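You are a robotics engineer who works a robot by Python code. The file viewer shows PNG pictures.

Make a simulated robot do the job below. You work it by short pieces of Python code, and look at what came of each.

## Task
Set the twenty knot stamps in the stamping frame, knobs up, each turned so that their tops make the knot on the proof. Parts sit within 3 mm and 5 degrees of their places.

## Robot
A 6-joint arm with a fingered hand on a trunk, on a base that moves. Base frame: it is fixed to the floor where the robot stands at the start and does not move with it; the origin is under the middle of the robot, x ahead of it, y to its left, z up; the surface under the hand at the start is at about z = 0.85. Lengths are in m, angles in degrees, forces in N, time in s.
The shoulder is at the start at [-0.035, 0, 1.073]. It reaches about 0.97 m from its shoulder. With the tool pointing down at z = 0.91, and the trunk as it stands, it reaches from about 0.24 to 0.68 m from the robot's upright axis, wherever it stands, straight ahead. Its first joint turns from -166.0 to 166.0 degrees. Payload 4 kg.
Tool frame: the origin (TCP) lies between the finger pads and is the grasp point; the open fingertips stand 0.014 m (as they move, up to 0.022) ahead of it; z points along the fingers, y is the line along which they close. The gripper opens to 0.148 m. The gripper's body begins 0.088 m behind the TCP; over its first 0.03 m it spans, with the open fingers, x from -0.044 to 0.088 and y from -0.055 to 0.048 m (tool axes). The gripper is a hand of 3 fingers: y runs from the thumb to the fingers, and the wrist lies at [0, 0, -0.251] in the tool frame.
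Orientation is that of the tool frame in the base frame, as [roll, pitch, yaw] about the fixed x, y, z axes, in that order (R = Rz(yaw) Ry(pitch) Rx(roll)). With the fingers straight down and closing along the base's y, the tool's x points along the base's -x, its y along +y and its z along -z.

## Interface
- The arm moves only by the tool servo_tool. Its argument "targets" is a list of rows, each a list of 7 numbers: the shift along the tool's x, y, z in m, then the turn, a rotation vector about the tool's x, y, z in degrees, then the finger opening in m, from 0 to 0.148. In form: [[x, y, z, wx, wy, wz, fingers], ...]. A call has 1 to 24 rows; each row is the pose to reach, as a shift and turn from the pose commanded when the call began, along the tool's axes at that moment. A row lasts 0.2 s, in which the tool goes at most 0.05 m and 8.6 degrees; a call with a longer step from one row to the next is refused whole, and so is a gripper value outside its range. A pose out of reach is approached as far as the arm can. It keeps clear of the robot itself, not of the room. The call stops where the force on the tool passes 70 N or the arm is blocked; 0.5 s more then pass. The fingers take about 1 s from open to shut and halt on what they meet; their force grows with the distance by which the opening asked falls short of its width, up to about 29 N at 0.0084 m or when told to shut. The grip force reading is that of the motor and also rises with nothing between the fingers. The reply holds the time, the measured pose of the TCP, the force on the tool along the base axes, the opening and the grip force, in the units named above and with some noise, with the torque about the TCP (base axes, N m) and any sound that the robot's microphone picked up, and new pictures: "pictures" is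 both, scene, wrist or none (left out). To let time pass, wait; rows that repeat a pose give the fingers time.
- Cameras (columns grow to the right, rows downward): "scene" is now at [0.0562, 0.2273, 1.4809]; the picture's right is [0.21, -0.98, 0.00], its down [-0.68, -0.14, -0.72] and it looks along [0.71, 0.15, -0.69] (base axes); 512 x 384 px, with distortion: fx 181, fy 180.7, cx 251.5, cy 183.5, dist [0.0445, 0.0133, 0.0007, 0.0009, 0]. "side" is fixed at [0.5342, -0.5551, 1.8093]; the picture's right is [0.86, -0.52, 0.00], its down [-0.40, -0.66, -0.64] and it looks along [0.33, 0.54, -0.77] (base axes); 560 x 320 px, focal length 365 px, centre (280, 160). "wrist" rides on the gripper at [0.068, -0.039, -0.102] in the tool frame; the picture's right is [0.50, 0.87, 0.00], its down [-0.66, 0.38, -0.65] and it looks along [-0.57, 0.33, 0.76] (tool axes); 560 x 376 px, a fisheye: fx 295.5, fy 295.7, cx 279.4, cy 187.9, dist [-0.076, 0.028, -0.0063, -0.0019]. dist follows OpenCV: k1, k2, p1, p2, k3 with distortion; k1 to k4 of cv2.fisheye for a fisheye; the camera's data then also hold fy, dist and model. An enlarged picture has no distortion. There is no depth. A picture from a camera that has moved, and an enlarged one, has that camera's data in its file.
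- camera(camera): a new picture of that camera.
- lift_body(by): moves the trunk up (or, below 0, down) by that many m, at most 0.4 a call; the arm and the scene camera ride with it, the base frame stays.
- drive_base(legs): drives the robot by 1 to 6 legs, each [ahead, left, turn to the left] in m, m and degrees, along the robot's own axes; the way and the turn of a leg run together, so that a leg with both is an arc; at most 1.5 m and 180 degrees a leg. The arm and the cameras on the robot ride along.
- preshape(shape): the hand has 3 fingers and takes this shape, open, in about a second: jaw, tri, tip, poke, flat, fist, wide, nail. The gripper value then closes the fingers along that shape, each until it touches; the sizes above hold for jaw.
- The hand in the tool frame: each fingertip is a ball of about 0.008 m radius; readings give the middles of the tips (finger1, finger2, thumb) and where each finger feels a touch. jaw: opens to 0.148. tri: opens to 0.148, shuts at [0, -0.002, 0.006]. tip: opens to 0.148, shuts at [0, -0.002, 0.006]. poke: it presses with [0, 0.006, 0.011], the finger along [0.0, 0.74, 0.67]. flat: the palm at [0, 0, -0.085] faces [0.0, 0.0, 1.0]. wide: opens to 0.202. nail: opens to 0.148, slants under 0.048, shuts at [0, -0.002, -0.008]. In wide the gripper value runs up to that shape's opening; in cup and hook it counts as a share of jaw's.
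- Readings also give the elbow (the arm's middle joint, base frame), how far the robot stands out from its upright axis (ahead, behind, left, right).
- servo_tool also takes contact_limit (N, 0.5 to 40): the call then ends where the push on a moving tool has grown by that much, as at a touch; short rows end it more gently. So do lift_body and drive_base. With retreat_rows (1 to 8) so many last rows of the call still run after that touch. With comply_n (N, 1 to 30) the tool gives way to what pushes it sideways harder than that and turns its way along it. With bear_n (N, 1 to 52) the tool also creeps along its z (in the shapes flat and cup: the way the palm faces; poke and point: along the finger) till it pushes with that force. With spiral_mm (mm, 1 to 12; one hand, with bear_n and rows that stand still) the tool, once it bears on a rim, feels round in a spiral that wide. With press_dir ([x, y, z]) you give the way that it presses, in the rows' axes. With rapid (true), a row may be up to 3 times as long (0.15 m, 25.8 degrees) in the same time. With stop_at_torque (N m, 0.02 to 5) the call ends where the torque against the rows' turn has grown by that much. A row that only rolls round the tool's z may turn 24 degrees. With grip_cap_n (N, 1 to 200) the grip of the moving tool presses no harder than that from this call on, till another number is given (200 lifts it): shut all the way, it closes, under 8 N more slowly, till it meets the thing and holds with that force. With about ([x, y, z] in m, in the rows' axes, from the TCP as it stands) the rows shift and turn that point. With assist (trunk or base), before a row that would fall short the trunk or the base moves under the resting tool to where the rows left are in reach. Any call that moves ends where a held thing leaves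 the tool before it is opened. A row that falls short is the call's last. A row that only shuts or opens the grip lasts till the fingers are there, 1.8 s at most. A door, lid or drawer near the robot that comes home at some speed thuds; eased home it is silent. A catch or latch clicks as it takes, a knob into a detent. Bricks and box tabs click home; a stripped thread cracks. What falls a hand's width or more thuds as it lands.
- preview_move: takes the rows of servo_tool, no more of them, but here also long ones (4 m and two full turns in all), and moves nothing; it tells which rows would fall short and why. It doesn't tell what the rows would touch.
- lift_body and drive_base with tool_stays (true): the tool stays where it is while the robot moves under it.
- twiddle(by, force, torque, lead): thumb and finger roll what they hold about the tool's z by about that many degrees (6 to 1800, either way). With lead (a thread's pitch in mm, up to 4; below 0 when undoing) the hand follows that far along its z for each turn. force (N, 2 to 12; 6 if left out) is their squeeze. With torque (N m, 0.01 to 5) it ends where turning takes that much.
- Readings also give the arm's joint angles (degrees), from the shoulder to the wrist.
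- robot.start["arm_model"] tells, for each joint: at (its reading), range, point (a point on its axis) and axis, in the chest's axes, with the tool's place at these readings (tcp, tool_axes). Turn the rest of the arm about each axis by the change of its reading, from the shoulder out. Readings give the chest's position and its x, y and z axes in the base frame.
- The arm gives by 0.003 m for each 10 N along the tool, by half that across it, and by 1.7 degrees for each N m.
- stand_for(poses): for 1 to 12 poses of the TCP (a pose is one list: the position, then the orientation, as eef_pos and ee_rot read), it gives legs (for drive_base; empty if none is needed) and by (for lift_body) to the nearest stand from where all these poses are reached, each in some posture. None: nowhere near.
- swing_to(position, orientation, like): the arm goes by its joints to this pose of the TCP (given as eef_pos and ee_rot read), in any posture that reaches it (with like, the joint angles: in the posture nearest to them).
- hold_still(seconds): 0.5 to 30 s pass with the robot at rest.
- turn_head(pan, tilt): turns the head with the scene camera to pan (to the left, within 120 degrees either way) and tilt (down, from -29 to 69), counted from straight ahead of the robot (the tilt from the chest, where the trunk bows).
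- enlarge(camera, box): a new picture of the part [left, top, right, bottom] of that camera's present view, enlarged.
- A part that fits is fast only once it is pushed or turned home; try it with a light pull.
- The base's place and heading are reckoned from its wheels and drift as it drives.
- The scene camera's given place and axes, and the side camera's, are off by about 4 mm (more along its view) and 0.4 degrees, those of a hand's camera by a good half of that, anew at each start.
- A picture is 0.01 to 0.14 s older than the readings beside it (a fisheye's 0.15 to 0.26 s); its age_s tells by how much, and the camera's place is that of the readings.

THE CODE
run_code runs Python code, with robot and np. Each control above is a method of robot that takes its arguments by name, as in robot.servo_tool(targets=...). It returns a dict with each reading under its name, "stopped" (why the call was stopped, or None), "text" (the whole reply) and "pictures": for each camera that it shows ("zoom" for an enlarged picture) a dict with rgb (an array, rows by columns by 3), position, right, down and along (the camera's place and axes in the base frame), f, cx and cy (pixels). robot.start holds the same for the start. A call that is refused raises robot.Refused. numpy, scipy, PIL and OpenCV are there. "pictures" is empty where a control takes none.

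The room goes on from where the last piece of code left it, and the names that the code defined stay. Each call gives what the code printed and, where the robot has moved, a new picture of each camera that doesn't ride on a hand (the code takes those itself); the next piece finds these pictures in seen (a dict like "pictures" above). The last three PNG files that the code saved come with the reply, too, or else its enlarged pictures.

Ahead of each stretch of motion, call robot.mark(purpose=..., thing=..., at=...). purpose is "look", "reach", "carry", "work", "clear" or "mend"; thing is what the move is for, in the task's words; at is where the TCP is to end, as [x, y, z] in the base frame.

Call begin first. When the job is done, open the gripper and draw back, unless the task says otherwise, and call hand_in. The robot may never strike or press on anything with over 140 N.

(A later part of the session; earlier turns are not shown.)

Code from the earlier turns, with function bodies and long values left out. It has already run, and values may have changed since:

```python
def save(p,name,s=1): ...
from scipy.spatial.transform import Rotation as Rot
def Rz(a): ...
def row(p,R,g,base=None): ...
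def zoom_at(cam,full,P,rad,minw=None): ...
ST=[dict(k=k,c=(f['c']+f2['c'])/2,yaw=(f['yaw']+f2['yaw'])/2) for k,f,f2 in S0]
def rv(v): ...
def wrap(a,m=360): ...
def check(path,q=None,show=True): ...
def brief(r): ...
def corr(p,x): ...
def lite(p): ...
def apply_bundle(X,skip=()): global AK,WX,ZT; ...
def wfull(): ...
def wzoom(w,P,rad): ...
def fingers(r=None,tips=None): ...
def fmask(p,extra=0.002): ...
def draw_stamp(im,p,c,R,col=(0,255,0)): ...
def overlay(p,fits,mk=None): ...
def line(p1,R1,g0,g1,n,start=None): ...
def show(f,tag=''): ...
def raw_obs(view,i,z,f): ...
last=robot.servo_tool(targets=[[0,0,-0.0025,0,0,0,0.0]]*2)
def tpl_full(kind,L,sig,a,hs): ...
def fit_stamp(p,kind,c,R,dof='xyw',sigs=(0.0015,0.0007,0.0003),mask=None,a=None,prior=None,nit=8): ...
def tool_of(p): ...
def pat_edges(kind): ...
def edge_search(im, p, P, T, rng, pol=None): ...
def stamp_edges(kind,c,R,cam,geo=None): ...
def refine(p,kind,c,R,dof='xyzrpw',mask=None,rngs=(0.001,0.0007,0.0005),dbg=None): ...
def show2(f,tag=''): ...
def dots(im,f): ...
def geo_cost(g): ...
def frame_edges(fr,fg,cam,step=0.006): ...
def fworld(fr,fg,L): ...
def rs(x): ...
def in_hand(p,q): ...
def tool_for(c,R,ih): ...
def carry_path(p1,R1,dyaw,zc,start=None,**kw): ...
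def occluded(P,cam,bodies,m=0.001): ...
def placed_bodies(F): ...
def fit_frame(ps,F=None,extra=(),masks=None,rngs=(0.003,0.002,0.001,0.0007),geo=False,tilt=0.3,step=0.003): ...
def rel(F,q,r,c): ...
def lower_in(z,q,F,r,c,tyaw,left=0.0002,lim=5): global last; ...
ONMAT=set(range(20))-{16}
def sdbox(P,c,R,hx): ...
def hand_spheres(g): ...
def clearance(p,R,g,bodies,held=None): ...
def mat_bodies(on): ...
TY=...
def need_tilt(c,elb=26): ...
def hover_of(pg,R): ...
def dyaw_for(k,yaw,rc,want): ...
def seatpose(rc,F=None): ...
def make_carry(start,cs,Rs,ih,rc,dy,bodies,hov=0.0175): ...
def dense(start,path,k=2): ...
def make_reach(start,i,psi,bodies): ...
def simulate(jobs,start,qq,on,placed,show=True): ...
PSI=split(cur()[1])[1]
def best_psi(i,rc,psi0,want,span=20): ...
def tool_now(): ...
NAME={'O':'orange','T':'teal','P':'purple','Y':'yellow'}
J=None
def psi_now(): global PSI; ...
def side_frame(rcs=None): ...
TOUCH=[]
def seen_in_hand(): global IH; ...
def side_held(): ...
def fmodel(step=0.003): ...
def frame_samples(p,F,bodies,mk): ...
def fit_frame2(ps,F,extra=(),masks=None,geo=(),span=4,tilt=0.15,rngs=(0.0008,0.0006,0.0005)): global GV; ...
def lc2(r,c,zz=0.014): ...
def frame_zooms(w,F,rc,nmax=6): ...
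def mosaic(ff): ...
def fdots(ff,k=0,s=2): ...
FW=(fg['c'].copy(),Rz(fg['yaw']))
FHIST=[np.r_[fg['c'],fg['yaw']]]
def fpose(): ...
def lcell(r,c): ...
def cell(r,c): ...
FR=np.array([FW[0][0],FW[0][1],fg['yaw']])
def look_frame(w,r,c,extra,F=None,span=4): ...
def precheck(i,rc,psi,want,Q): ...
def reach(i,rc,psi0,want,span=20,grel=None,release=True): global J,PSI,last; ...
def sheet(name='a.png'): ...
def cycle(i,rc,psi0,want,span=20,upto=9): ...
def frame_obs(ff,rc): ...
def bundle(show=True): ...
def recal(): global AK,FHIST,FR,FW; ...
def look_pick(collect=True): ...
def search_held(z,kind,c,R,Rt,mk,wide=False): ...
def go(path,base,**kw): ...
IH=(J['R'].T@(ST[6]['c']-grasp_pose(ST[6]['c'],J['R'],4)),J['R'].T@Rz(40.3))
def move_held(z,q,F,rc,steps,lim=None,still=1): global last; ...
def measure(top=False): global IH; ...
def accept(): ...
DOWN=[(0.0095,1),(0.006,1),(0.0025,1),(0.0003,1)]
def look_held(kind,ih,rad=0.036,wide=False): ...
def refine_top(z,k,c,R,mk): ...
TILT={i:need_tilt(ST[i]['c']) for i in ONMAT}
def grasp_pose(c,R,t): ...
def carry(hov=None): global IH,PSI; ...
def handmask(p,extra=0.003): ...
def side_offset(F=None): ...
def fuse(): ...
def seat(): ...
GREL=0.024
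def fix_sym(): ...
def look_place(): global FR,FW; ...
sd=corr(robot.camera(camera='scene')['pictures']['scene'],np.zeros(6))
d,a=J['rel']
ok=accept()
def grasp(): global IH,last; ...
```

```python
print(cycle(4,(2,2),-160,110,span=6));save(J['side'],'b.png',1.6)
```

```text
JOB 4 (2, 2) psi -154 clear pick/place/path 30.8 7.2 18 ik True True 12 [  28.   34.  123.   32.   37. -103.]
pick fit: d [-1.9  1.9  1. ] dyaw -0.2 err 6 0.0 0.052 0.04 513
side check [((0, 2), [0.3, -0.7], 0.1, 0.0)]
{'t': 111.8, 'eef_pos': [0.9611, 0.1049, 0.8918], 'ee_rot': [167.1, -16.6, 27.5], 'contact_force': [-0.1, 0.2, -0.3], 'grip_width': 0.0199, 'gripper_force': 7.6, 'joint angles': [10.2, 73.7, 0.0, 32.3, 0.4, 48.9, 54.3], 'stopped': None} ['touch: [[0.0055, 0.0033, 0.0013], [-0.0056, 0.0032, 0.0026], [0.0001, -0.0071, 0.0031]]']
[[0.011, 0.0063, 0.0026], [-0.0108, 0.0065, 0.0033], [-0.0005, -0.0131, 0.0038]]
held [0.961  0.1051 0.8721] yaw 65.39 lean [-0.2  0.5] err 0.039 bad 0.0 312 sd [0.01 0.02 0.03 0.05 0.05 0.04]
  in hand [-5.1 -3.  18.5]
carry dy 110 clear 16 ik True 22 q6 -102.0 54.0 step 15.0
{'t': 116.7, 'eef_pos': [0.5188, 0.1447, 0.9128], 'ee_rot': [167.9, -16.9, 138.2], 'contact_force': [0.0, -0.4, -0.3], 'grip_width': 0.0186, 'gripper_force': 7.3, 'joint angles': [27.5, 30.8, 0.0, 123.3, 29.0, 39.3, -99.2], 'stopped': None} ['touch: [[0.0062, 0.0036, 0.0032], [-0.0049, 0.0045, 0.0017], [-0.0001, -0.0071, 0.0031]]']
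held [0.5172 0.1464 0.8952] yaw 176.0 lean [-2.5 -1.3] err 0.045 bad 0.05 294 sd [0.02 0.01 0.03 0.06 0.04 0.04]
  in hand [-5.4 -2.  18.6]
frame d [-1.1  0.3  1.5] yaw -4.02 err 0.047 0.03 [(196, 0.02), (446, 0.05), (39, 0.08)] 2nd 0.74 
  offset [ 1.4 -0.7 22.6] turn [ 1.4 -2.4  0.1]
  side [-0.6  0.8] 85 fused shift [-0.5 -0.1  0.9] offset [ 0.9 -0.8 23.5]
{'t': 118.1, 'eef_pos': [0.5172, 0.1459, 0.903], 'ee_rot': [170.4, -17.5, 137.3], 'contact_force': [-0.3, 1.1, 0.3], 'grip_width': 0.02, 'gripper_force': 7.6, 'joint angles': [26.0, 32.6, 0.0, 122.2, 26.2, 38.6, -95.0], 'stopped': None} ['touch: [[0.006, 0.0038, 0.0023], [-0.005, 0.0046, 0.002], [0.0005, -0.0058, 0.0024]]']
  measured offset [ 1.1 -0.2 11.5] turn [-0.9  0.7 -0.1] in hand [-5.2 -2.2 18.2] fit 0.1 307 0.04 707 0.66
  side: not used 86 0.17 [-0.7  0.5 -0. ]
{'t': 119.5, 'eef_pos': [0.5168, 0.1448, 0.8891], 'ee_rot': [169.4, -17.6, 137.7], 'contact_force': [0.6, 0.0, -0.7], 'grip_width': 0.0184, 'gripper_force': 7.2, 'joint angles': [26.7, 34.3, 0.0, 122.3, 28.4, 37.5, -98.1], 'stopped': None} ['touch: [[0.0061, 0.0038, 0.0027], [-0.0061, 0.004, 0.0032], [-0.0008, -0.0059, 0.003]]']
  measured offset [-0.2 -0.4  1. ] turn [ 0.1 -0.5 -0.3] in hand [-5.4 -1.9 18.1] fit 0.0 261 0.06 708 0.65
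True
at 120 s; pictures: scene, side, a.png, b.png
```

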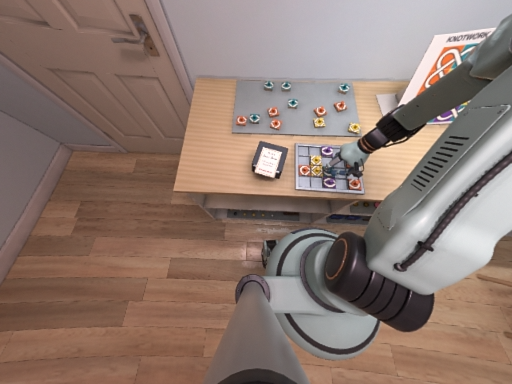

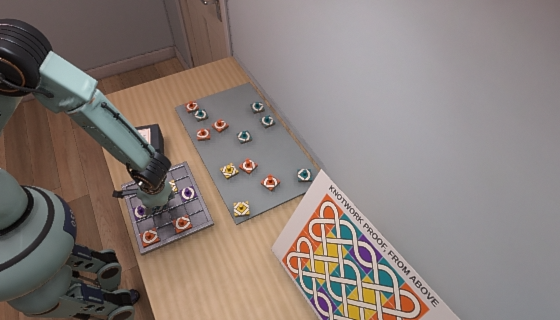

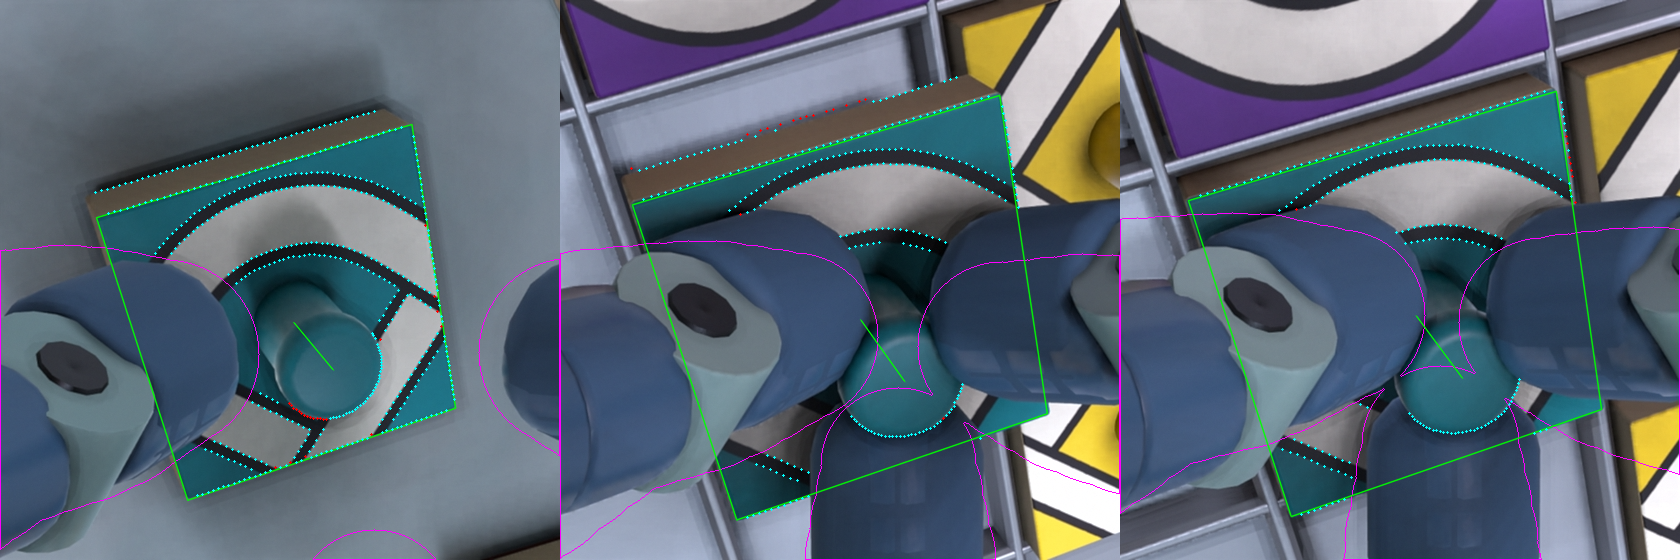

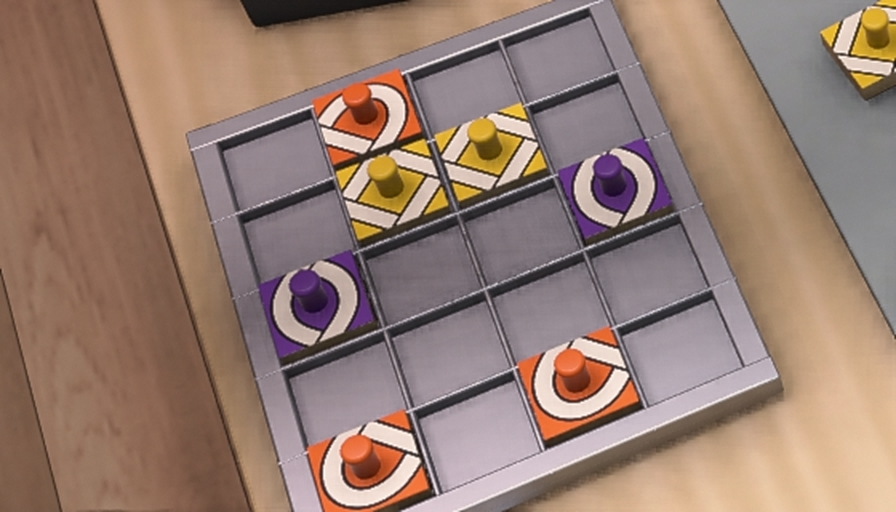

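```python
ok=cycle(8,(0,3),-90,3,span=30);sheet('c.png')
if ok: print(cycle(2,(1,2),-147,177,span=10))
save(J['side'],'b.png',1.6)
```

```text
JOB 8 (0, 3) psi -110 clear pick/place/path 51.7 7.9 19 ik True True 13 [ 20.  36. 112.   3.  28.  -5.]
pick fit: d [-1.2  0.6  0.4] dyaw -0.5 err 7 0.0 0.049 0.02 492
side check [((2, 2), [-0.7, -0.5], 0.2, 0.0)]
{'t': 126.7, 'eef_pos': [0.8758, 0.2635, 0.8886], 'ee_rot': [180.0, -0.3, 70.1], 'contact_force': [0.0, 0.7, -0.6], 'grip_width': 0.0082, 'gripper_force': 7.6, 'joint angles': [-1.2, 69.2, 0.0, 39.1, 0.1, 67.4, 21.3], 'stopped': None} ['touch: [[0.0054, 0.0032, 0.0055], [-0.0055, 0.0029, 0.0055], [0.0001, -0.005, 0.0054]]']
[[0.0101, 0.0048, 0.0066], [-0.0101, 0.0064, 0.0053], [0.0, -0.0103, 0.0061]]
held [0.8757 0.2635 0.8729] yaw -8.71 lean [1.2 0.2] err 0.032 bad 0.04 246 sd [0.01 0.02 0.04 0.04 0.05 0.03]
  in hand [-0.8  0.  16.2]
carry dy 5 clear 17 ik True 14 q6 -10.0 21.0 step 13.0
{'t': 130.1, 'eef_pos': [0.6098, 0.0936, 0.9045], 'ee_rot': [178.9, -0.3, 74.7], 'contact_force': [-0.7, 0.2, 0.3], 'grip_width': 0.0087, 'gripper_force': 7.3, 'joint angles': [19.7, 33.5, 0.0, 113.5, 3.8, 28.0, -7.5], 'stopped': None} ['touch: [[0.0053, 0.0026, 0.0068], [-0.0045, 0.0028, 0.0055], [0.0002, -0.0064, 0.0057]]']
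held [0.6087 0.0926 0.8893] yaw -3.0 lean [0.1 0.4] err 0.043 bad 0.11 237 sd [0.01 0.02 0.04 0.05 0.04 0.03]
  in hand [-0.5  0.1 16. ]
frame d [-1.4  1.  -1.2] yaw -4.21 err 0.047 0.05 [(249, 0.03), (445, 0.06), (71, 0.1)] 2nd 0.63 
  offset [ 0.2  0.  19.1] turn [-0.3  0.1  1.2]
  side: not used 196 0.38 [-0.  -0.1  0. ]
{'t': 131.7, 'eef_pos': [0.6088, 0.0935, 0.8881], 'ee_rot': [178.6, -0.9, 73.7], 'contact_force': [0.7, -2.0, 1.1], 'grip_width': 0.0088, 'gripper_force': 7.9, 'joint angles': [19.9, 35.7, 0.0, 113.8, 5.5, 25.3, -8.3], 'stopped': None} ['touch: [[0.0044, 0.0027, 0.0051], [-0.0049, 0.0034, 0.0059], [0.0006, -0.0059, 0.0052]]']
  measured offset [-0.1  0.5  1.1] turn [-0.5 -0.7 -0.1] in hand [-0.9  0.3 16.1] fit 0.05 198 0.06 723 0.62
JOB 2 (1, 2) psi -147 clear pick/place/path 31.7 4.2 19 ik True True 14 [  12.   42.  103.   -5.   53. -128.]
pick fit: d [-0.9  1.5 -0.6] dyaw -0.1 err 6 0.01 0.037 0.02 472
side check [((0, 3), [-0.3, 0.4], 0.1, 0.0)]
{'t': 138.6, 'eef_pos': [0.9803, 0.2909, 0.8886], 'ee_rot': [167.7, -19.6, 35.2], 'contact_force': [0.4, 0.2, 0.7], 'grip_width': 0.0191, 'gripper_force': 6.0, 'joint angles': [-3.1, 74.3, 0.0, 31.7, -0.8, 46.8, 60.5], 'stopped': None} ['touch: [[0.0054, 0.0021, 0.0026], [-0.006, 0.0034, 0.0044], [-0.0006, -0.0063, 0.0049]]']
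[[0.012, 0.0061, 0.0035], [-0.0109, 0.0072, 0.0036], [-0.0003, -0.0142, 0.0038]]
held [0.9816 0.2895 0.8713] yaw 179.33 lean [-0.2 -0.4] err 0.036 bad 0.03 272 sd [0.01 0.01 0.03 0.05 0.05 0.03]
  in hand [-6.3 -3.  17.3]
carry dy 177 clear 16 ik True 33 q6 -130.0 60.0 step 13.0
{'t': 146.1, 'eef_pos': [0.5658, 0.1447, 0.9153], 'ee_rot': [167.3, -19.2, -147.9], 'contact_force': [0.0, 0.0, -0.2], 'grip_width': 0.0166, 'gripper_force': 7.4, 'joint angles': [12.3, 38.8, 0.0, 104.2, -3.6, 55.7, -129.4], 'stopped': None} ['touch: [[0.0046, 0.0031, 0.0025], [-0.0061, 0.0034, 0.003], [-0.001, -0.0068, 0.0039]]']
held [0.5634 0.1449 0.8965] yaw -5.01 lean [ 3.  -1.8] err 0.029 bad 0.02 231 sd [0.01 0.02 0.04 0.07 0.05 0.03]
  in hand [-6.  -2.7 17.5]
frame d [-0.3 -0.4  0.6] yaw -4.16 err 0.028 0.0 [(230, 0.02), (504, 0.03), (19, 0.08)] 2nd 0.66 
  offset [-1.2  1.7 24.6] turn [ 1.6  3.2 -0.9]
  side: not used 151 0.3 [ 0.   0.7 -0. ]
{'t': 147.4, 'eef_pos': [0.5652, 0.1425, 0.8997], 'ee_rot': [170.6, -17.7, -148.0], 'contact_force': [0.5, 0.0, -0.9], 'grip_width': 0.0181, 'gripper_force': 7.6, 'joint angles': [11.7, 38.6, 0.0, 107.1, -5.5, 49.6, -127.8], 'stopped': None} ['touch: [[0.0054, 0.0037, 0.0031], [-0.0063, 0.0039, 0.0045], [-0.0006, -0.0074, 0.0037]]']
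  measured offset [ 0.   0.1 10.6] turn [-2.1  1.2 -0.6] in hand [-5.7 -2.7 17.4] fit 0.04 250 0.02 721 0.74
  side: not used 167 0.27 [-0.   0.2 -0. ]
{'t': 148.8, 'eef_pos': [0.565, 0.1431, 0.8899], 'ee_rot': [169.7, -15.5, -147.3], 'contact_force': [0.4, 0.5, 0.2], 'grip_width': 0.0181, 'gripper_force': 8.0, 'joint angles': [12.6, 39.2, 0.0, 107.9, -3.6, 47.2, -131.0], 'stopped': None} ['touch: [[0.0041, 0.0039, 0.0024], [-0.0062, 0.0027, 0.0041], [-0.001, -0.0073, 0.0041]]']
  measured offset [-0.5  0.6  2.7] turn [ 0.4  0.7 -0. ] in hand [-5.4 -2.7 16.9] fit 0.06 216 0.02 744 0.63
True
at 149 s; pictures: scene, side, c.png, a.png, b.png
```

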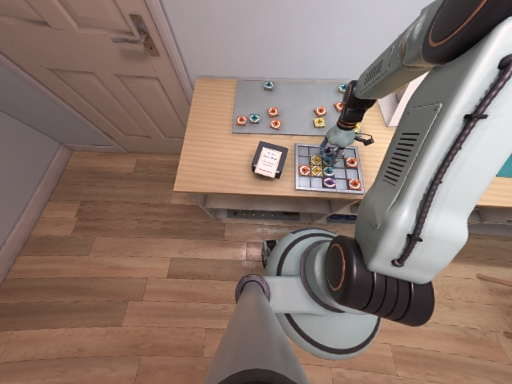

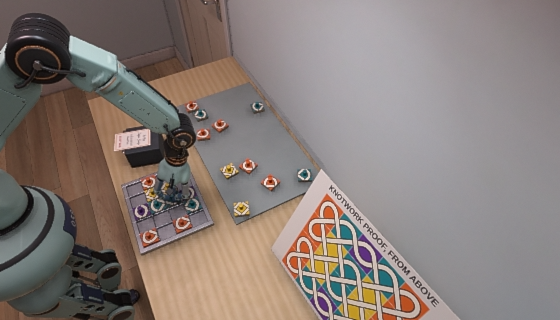

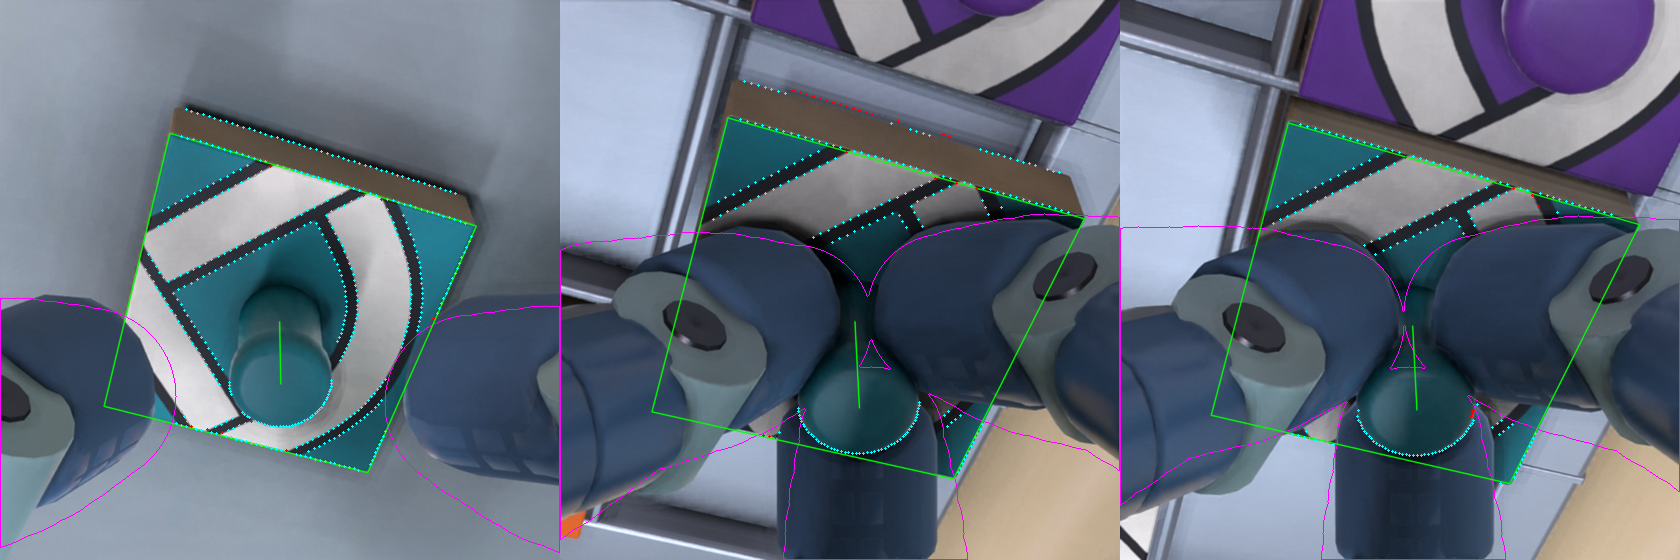

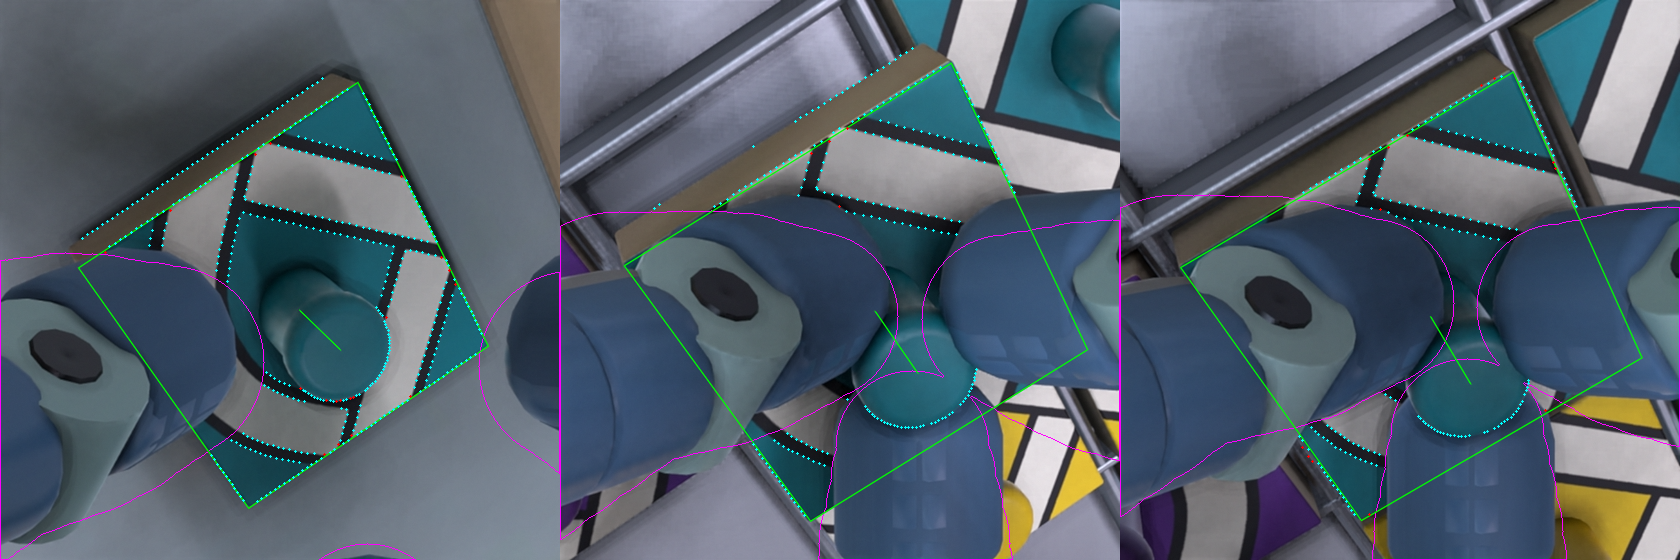

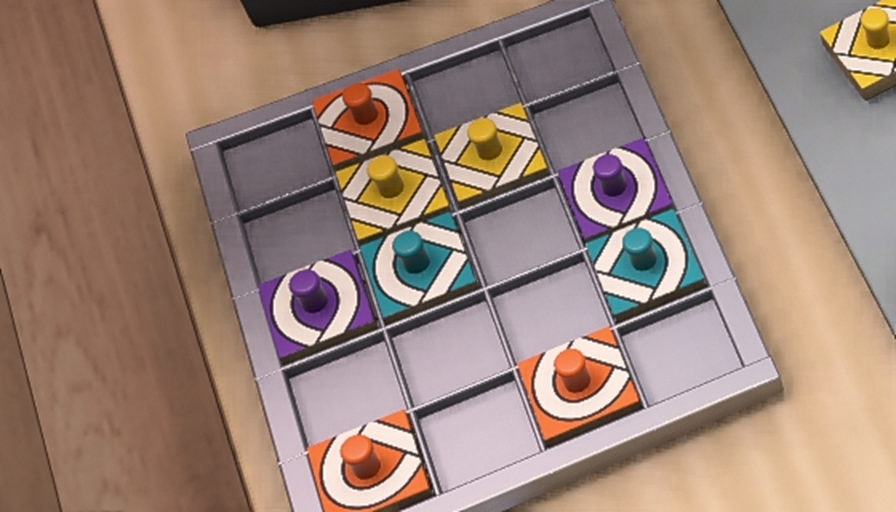

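```python
DOWN=[(0.0095,1),(0.006,1),(0.002,1),(-0.0005,1)]
def let_go(grel=None):
    global last
    grel=grel or GREL;t,Rt=tool_now();dz=J['rel'][0][2];rows=[]
    dn=list(Rt.T@np.array([0,0,-(dz-0.0007)])) if dz>0.0015 and last['contact_force'][2]<1.5 else None
    robot.mark(purpose='clear',thing='knot stamp set in the stamping frame',at=list(t))
    rows=[dn+[0,0,0,0.0],dn+[0,0,0,grel]] if dn else [[0,0,0,0,0,0,grel]]
    last=robot.servo_tool(targets=rows)
    if last['stopped']: brief(last)
def reach(i,rc,psi0,want,span=20,grel=None,release=True):
    global J,last,PSI
    psi,c1,c2=best_psi(i,rc,psi0,want,span);grel=grel or GREL
    def plan():
        start=tool_now()+(psi_now(),);path,cl,pg,R=make_reach(start,i,psi,mat_bodies(ONMAT)+placed_bodies(fpose()));return start,[(p,Rr,max(g,grel)) for p,Rr,g in path],cl,pg,R
    start,path,cl,pg,R=plan();ok,Q=check(path+[(pg,R,0)],show=False);ok2,Q2=precheck(i,rc,psi,want,Q[-1])
    print('JOB',i,rc,'psi',psi,'clear pick/place/path',round(c1*1e3,1),round(c2*1e3,1),round(cl*1e3),'ik',ok,ok2,len(path),Q2[-1].round())
    assert ok and ok2 and cl>0.004
    if release: let_go(grel);start,path,cl,pg,R=plan()
    J=dict(i=i,rc=rc,want=want,R=R,psi=psi)
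    robot.mark(purpose='reach',thing=NAME[ST[i]['k']]+' knot stamp',at=list(pg))
    okk=go(path+[path[-1]],start[:2]);PSI=psi;return okk
print(cycle(14,(3,1),30,-179,span=24));save(J['side'],'b.png',1.6)
```

```text
JOB 14 (3, 1) psi 6 clear pick/place/path 18.8 5.1 15 ik True True 13 [  9.  25. 142.   4.   9.  70.]
pick fit: d [-0.6 -0.1  1. ] dyaw -0.3 err 7 0.0 0.043 0.02 563
side check [((1, 2), [-0.5, -0.7], 0.2, 0.0)]
{'t': 156.0, 'eef_pos': [0.7865, 0.447, 0.8888], 'ee_rot': [-179.9, 0.1, -174.0], 'contact_force': [-0.7, -0.3, -1.1], 'grip_width': 0.0078, 'gripper_force': 7.2, 'joint angles': [-17.9, 57.2, 0.0, 65.1, -1.8, 53.7, -77.0], 'stopped': None} ['touch: [[0.0052, 0.0032, 0.0061], [-0.0066, 0.003, 0.0058], [0.0001, -0.0052, 0.0065]]']
[[0.01, 0.0058, 0.0054], [-0.0098, 0.0059, 0.0048], [-0.0001, -0.0109, 0.0062]]
held [0.7881 0.4469 0.8731] yaw -5.18 lean [-1.  -0.3] err 0.022 bad 0.05 254 sd [0.02 0.01 0.03 0.04 0.04 0.03]
  in hand [-1.1  0.3 15.9]
carry dy -179 clear 10 ik True 34 q6 -77.0 69.0 step 7.0
{'t': 163.7, 'eef_pos': [0.4731, 0.1984, 0.9049], 'ee_rot': [-179.5, -1.0, 7.3], 'contact_force': [0.5, -0.3, -0.1], 'grip_width': 0.0076, 'gripper_force': 7.2, 'joint angles': [9.7, 21.7, 0.0, 142.9, 7.9, 10.6, 65.4], 'stopped': None} ['touch: [[0.0057, 0.0024, 0.0064], [-0.0055, 0.0034, 0.0061], [0.0003, -0.0057, 0.006]]']
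held [0.4726 0.1985 0.8887] yaw 174.97 lean [-1.2 -0. ] err 0.035 bad 0.1 228 sd [0.02 0.01 0.04 0.04 0.05 0.03]
  in hand [-1.2  0.6 16.3]
frame d [ 0.7 -0.1  0. ] yaw -4.04 err 0.05 0.05 [(159, 0.04), (463, 0.05), (45, 0.05)] 2nd 0.76 
  offset [ 0.2 -0.2 17.5] turn [ 0.3 -1.2 -1. ]
  side [0.  0.4] 213 fused shift [0.1 0.1 0.2] offset [ 0.3 -0.1 17.8]
{'t': 165.3, 'eef_pos': [0.4734, 0.1999, 0.887], 'ee_rot': [-179.4, 0.3, 7.9], 'contact_force': [0.1, -0.5, 4.6], 'grip_width': 0.0074, 'gripper_force': 7.4, 'joint angles': [9.3, 25.4, 0.0, 141.8, 7.5, 9.2, 65.6], 'stopped': None} ['touch: [[0.0046, 0.0046, 0.0064], [-0.0065, 0.0027, 0.0062], [0.0, -0.0045, 0.0061]]']
  measured offset [-0.7  0.4 -0.3] turn [ 0.4 -0.8 -0. ] in hand [-1.1  1.  16.2] fit 0.04 157 0.07 604 0.79
True
at 165 s; pictures: scene, side, a.png, b.png
```

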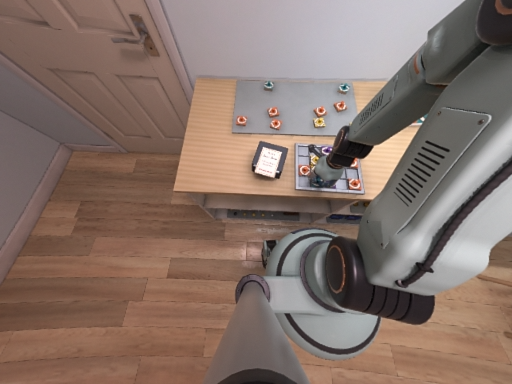

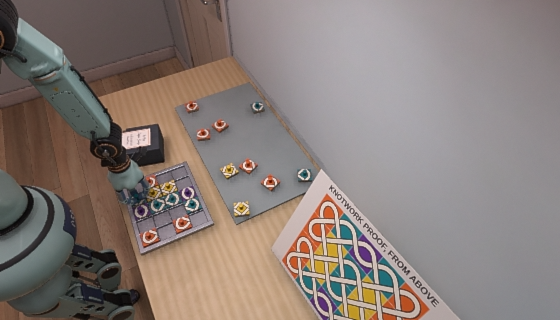

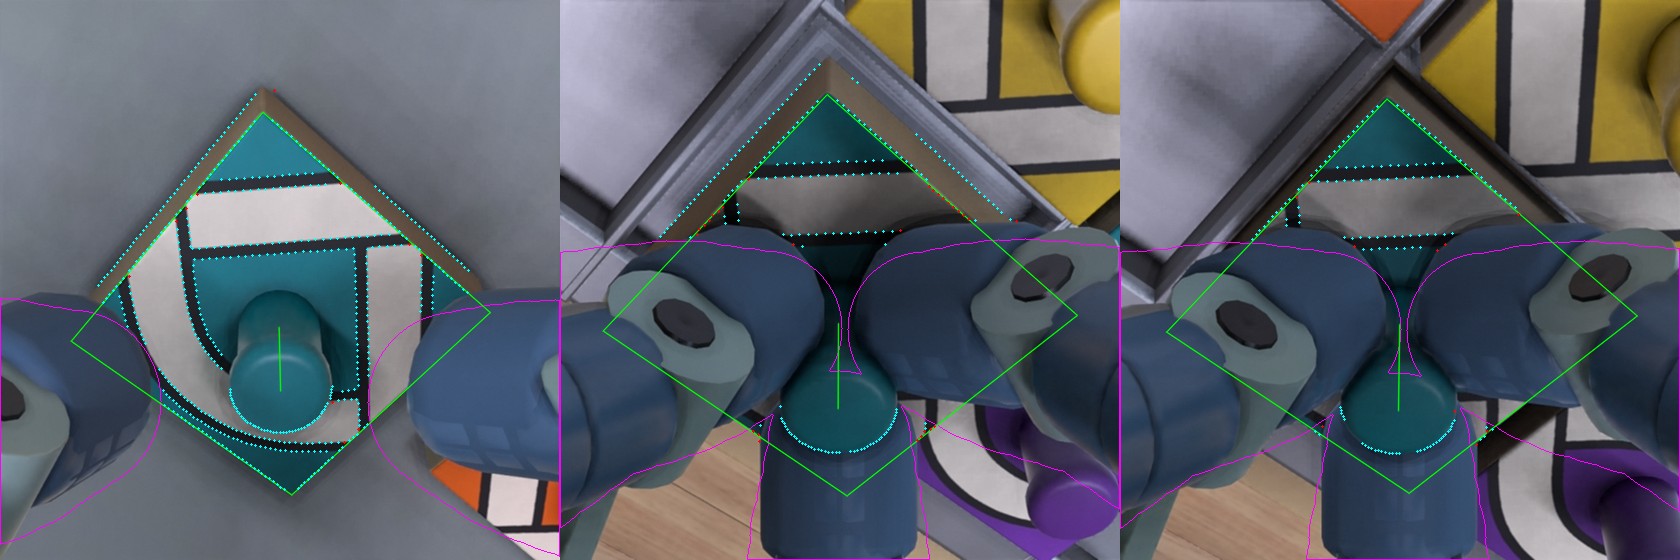

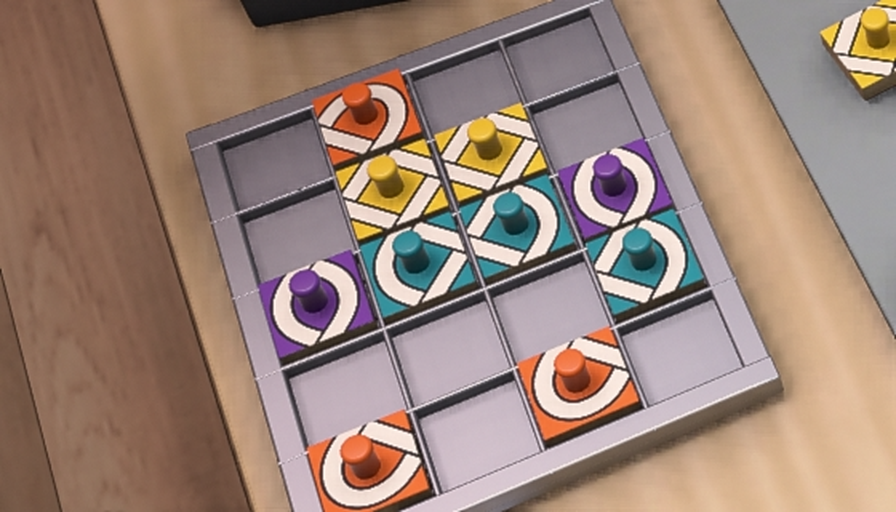

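```python
print(cycle(5,(3,3),-166,205,span=10,upto=2));save(J['side'],'b.png',1.6)
```

```text
JOB 5 (3, 3) psi -166 clear pick/place/path 44.9 3.5 19 ik True True 17 [  18.   36.  120.  -14.   45. -134.]
pick fit: d [-1.7  2.3  0.3] dyaw 0.0 err 5 0.01 0.039 0.02 500
side check [((3, 1), [-0.4, 0.2], 0.2, 0.01)]
{'t': 173.0, 'eef_pos': [0.9603, 0.0131, 0.8919], 'ee_rot': [166.1, -22.0, 16.5], 'contact_force': [-0.4, -0.4, 0.1], 'grip_width': 0.0181, 'gripper_force': 7.5, 'joint angles': [16.5, 75.1, 0.0, 30.8, 1.2, 44.2, 59.6], 'stopped': None} ['touch: [[0.0058, 0.0033, 0.0029], [-0.0053, 0.0031, 0.0034], [0.0004, -0.008, 0.0038]]']
[[0.0107, 0.0061, 0.0037], [-0.0098, 0.006, 0.0038], [-0.0002, -0.0144, 0.0043]]
held [0.9602 0.013  0.8715] yaw -31.99 lean [0.3 0.5] err 0.041 bad 0.03 303 sd [0.01 0.02 0.03 0.05 0.04 0.03]
  in hand [-6.8 -4.1 18.7]
True
at 173 s; pictures: scene, side, a.png, b.png
```

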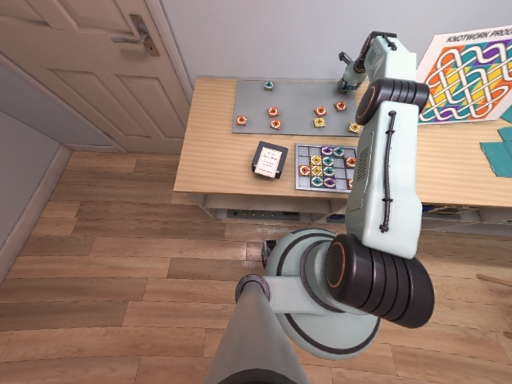

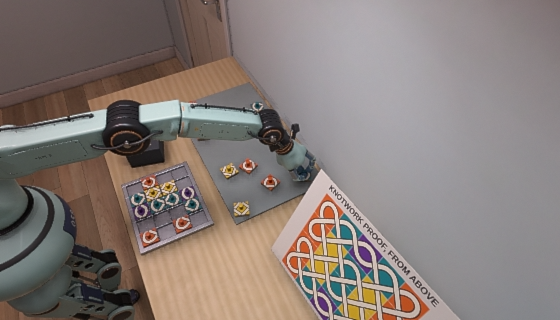

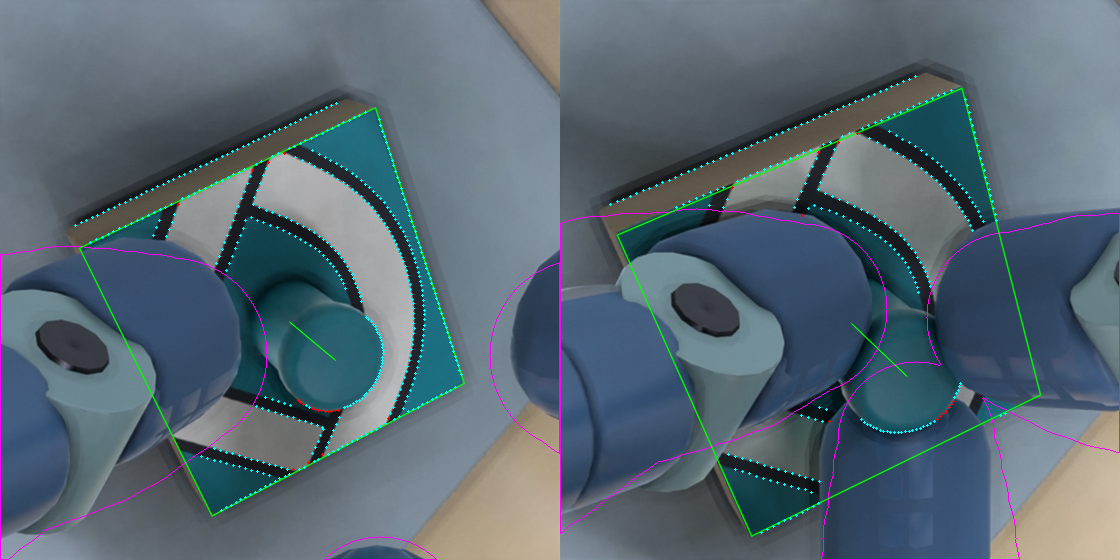

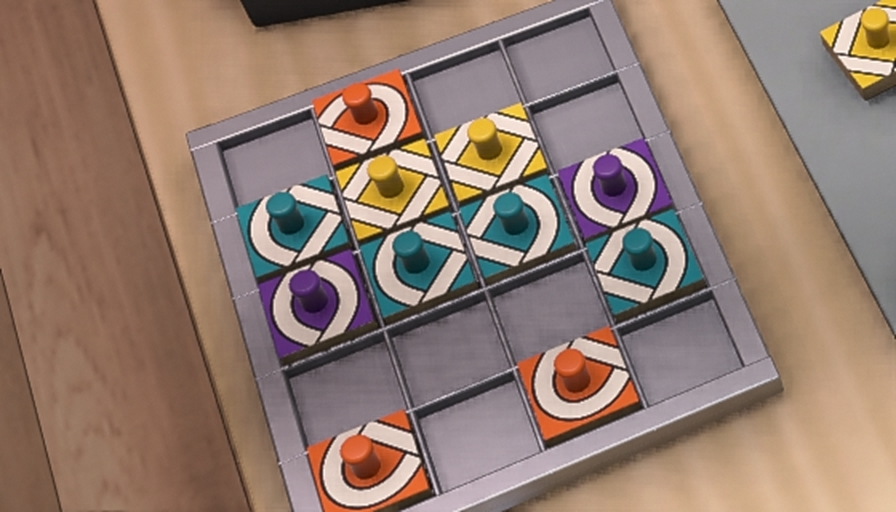

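```python
ok=carry()
if ok:
    t,Rt=tool_for(*seatpose(J['rc']),IH);print('finger clearance at seat',round(clearance(t,Rt,GREL,placed_bodies(FW))*1e3,1));ok=seat()
print(ok);sheet()
```

```text
carry dy 208 clear 16 ik True 38 q6 -137.0 60.0 step 12.0
{'t': 181.5, 'eef_pos': [0.4675, 0.1034, 0.9126], 'ee_rot': [166.6, -22.1, -136.0], 'contact_force': [-0.9, -0.7, -0.8], 'grip_width': 0.0165, 'gripper_force': 7.7, 'joint angles': [16.9, 32.6, 0.0, 121.0, -14.9, 46.2, -135.6], 'stopped': None} ['touch: [[0.0056, 0.003, 0.0029], [-0.0051, 0.002, 0.0029], [-0.0004, -0.008, 0.004]]']
held [0.4655 0.1021 0.893 ] yaw 176.02 lean [1.8 0.7] err 0.043 bad 0.08 285 sd [0.01 0.01 0.03 0.05 0.06 0.03]
  in hand [-6.2 -4.  19.2]
frame d [ 0.5  0.1 -0.1] yaw -4.13 err 0.048 0.05 [(151, 0.06), (321, 0.05), (57, 0.02)] 2nd 0.77 
  offset [ 0.2 -0.1 21.9] turn [-0.9  1.8  0.2]
finger clearance at seat 2.0
  side [ 0.5 -0.3] 246 fused shift [ 0.2 -0.1 -0. ] offset [ 0.4 -0.3 21.9]
{'t': 183.4, 'eef_pos': [0.4656, 0.1042, 0.8906], 'ee_rot': [167.4, -20.4, -136.3], 'contact_force': [-0.7, -0.5, -0.3], 'grip_width': 0.0172, 'gripper_force': 7.8, 'joint angles': [17.4, 34.8, 0.0, 122.2, -15.2, 41.2, -135.4], 'stopped': None} ['touch: [[0.0062, 0.0026, 0.0033], [-0.0058, 0.0028, 0.0022], [-0.0007, -0.0075, 0.0037]]']
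  measured offset [-0.4  0.  -0.8] turn [ 0.7  0.  -0. ] in hand [-6.3 -3.8 19. ] fit 0.01 245 0.08 459 0.77
True
at 183 s; pictures: scene, side, a.png
```

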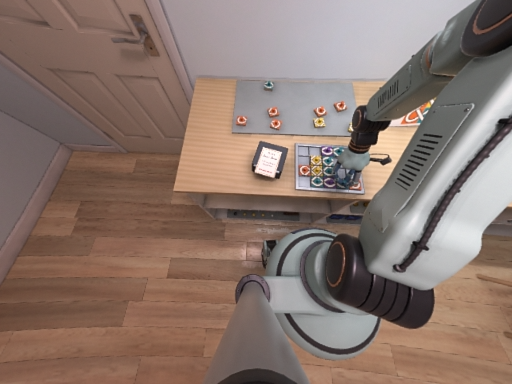

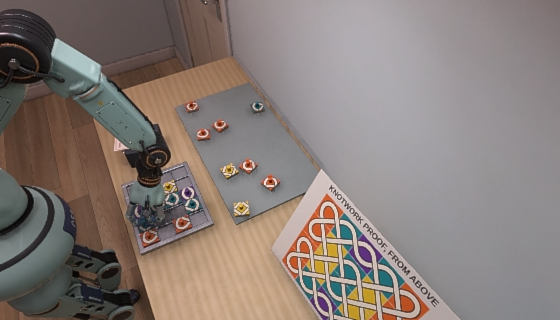

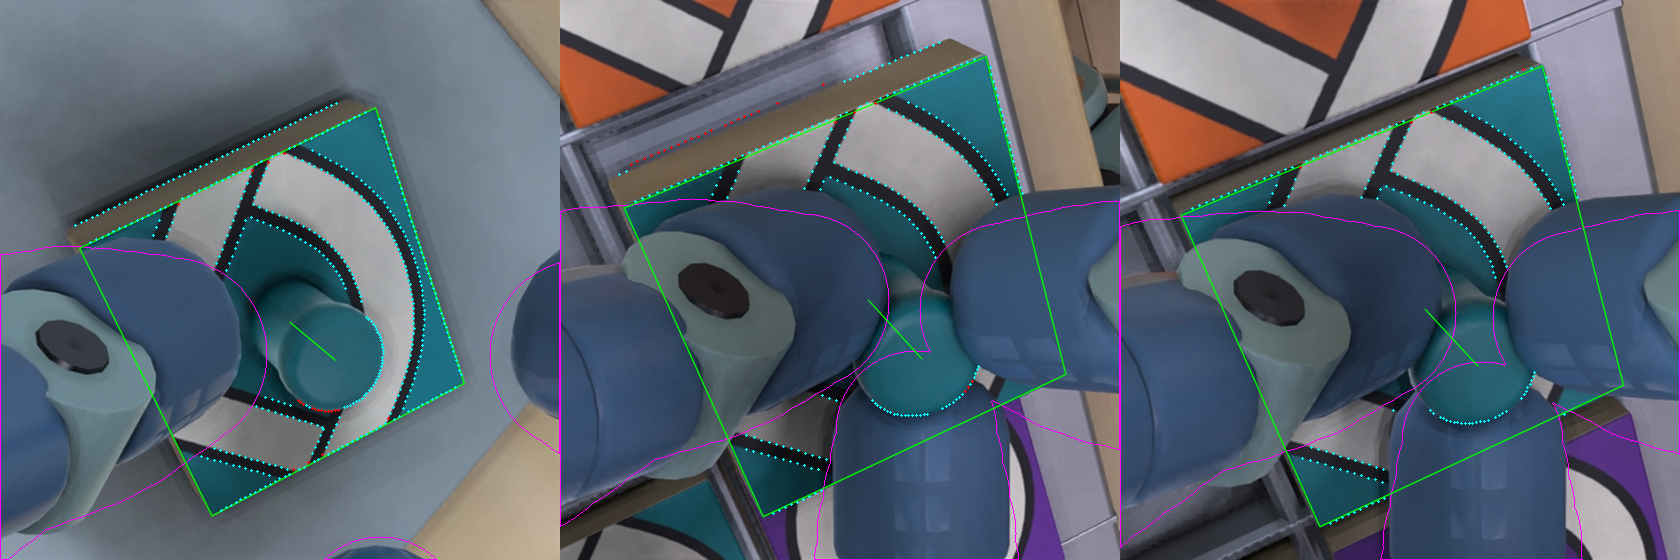

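```python
ok=cycle(19,(2,3),5,-72,span=30);sheet('c.png')
if ok: print(cycle(17,(1,3),-85,-8,span=30))
save(J['side'],'b.png',1.6)
```

```text
JOB 19 (2, 3) psi 35 clear pick/place/path 51.5 5.8 19 ik True True 10 [ 24.  29. 130.   6.  17. -82.]
pick fit: d [1.5 1.7 0.1] dyaw -0.1 err 7 0.01 0.048 0.04 477
side check [((3, 3), [-0.1, -0.7], 0.2, 0.0)]
{'t': 189.6, 'eef_pos': [0.7294, 0.0045, 0.8899], 'ee_rot': [180.0, 0.1, -145.4], 'contact_force': [-0.7, 0.1, 0.6], 'grip_width': 0.0073, 'gripper_force': 8.1, 'joint angles': [23.6, 51.4, 0.0, 77.8, 2.4, 47.0, -149.5], 'stopped': None} ['touch: [[0.0049, 0.0029, 0.0054], [-0.0049, 0.0042, 0.0048], [-0.0004, -0.0062, 0.0054]]']
[[0.0097, 0.0058, 0.0055], [-0.0098, 0.0063, 0.006], [-0.0003, -0.0113, 0.0058]]
held [0.7299 0.0057 0.8713] yaw 68.55 lean [-0.9 -0.3] err 0.061 bad 0.06 277 sd [0.01 0.02 0.03 0.04 0.06 0.04]
  in hand [-0.9  0.6 18.1]
carry dy -73 clear 16 ik True 16 q6 -150.0 -81.0 step 8.0
{'t': 193.3, 'eef_pos': [0.5131, 0.0985, 0.9084], 'ee_rot': [179.9, -1.0, 142.0], 'contact_force': [0.5, 0.7, -0.6], 'grip_width': 0.0075, 'gripper_force': 7.6, 'joint angles': [23.7, 26.4, 0.0, 129.7, 5.5, 21.1, -80.7], 'stopped': None} ['touch: [[0.0045, 0.0024, 0.0049], [-0.0048, 0.0034, 0.0048], [-0.0002, -0.0059, 0.0051]]']
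held [0.5136 0.0986 0.8898] yaw -4.43 lean [ 1.4 -1.2] err 0.065 bad 0.05 272 sd [0.02 0.01 0.03 0.07 0.04 0.05]
  in hand [-0.8  0.5 17.6]
frame d [ 0.6  0.7 -1.4] yaw -4.18 err 0.093 0.0 [(69, 0.05), (123, 0.1), (49, 0.1)] 2nd 0.93 
  offset [ 0.1 -0.8 19.9] turn [ 1.1  1.7 -0.3]
  side: not used 251 0.38 [-1.1  1.  -0. ]
{'t': 195.2, 'eef_pos': [0.5117, 0.0991, 0.8882], 'ee_rot': [179.5, 1.0, 142.0], 'contact_force': [0.4, -0.3, -0.2], 'grip_width': 0.0083, 'gripper_force': 7.5, 'joint angles': [23.6, 28.9, 0.0, 131.4, 7.6, 14.9, -82.6], 'stopped': None} ['touch: [[0.0051, 0.0028, 0.0048], [-0.0043, 0.0042, 0.0049], [-0.0003, -0.0056, 0.0059]]']
  measured offset [0.1 0.5 0.2] turn [ 0.  -0.8  0.4] in hand [-0.7  0.9 17. ] fit 0.04 233 0.02 334 0.8
JOB 17 (1, 3) psi -71 clear pick/place/path 14.2 3.7 19 ik True True 9 [ 21.  32. 121.   4.  22. -36.]
pick fit: d [-0.7  0.5  1.3] dyaw -0.1 err 10 0.01 0.046 0.06 516
side check [((2, 3), [-0.5, 0.4], 0.2, 0.0)]
{'t': 201.5, 'eef_pos': [0.7613, 0.1548, 0.8911], 'ee_rot': [179.6, 0.4, 108.7], 'contact_force': [-0.5, 0.7, -1.2], 'grip_width': 0.013, 'gripper_force': 7.2, 'joint angles': [9.0, 49.4, 0.0, 81.4, 0.7, 44.7, -28.0], 'stopped': None} ['touch: [[0.0059, 0.0013, 0.0034], [-0.0036, 0.0018, 0.0025], [0.0001, -0.0079, 0.0032]]']
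[[0.0095, 0.0056, 0.0049], [-0.0082, 0.005, 0.0039], [0.0002, -0.0135, 0.0049]]
held [0.7603 0.1532 0.8745] yaw 7.38 lean [-1.9 -0.9] err 0.041 bad 0.08 287 sd [0.01 0.01 0.03 0.04 0.05 0.03]
  in hand [ 0.4 -0.9 16.6]
carry dy -12 clear 18 ik True 11 q6 -28.0 -27.0 step 8.0
{'t': 204.3, 'eef_pos': [0.5641, 0.0951, 0.9053], 'ee_rot': [-177.6, 0.4, 97.6], 'contact_force': [-0.3, -0.4, -0.3], 'grip_width': 0.0127, 'gripper_force': 7.5, 'joint angles': [20.3, 31.0, 0.0, 119.7, -0.1, 27.1, -27.6], 'stopped': None} ['touch: [[0.0063, 0.002, 0.0037], [-0.0048, 0.0023, 0.0027], [-0.0001, -0.0087, 0.0046]]']
held [0.5629 0.0956 0.8881] yaw -2.4 lean [ 0.6 -0.3] err 0.029 bad 0.05 287 sd [0.01 0.02 0.04 0.04 0.04 0.03]
  in hand [ 0.3 -0.9 17.2]
frame d [0.6 0.9 0.4] yaw -4.09 err 0.031 0.02 [(56, 0.03), (239, 0.03), (65, 0.06)] 2nd 0.76 
  offset [ 0.8 -0.6 16.5] turn [0.3 0.6 1.7]
  side [-0.3  0.8] 272 fused shift [-0.3  0.3  0.6] offset [ 0.5 -0.2 17.1]
{'t': 205.9, 'eef_pos': [0.5645, 0.0961, 0.8899], 'ee_rot': [-178.6, 0.6, 95.6], 'contact_force': [0.4, -0.5, 0.3], 'grip_width': 0.0119, 'gripper_force': 7.3, 'joint angles': [20.4, 32.8, 0.0, 120.4, 0.7, 23.9, -26.5], 'stopped': None} ['touch: [[0.0049, 0.0026, 0.0029], [-0.0039, 0.0019, 0.0039], [0.0, -0.007, 0.0038]]']
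  measured offset [ 0.3 -0.   0.7] turn [-1.3  0.9 -0.9] in hand [-0.2 -0.9 17.4] fit 0.04 206 0.01 353 0.68
True
at 206 s; pictures: scene, side, c.png, a.png, b.png
```

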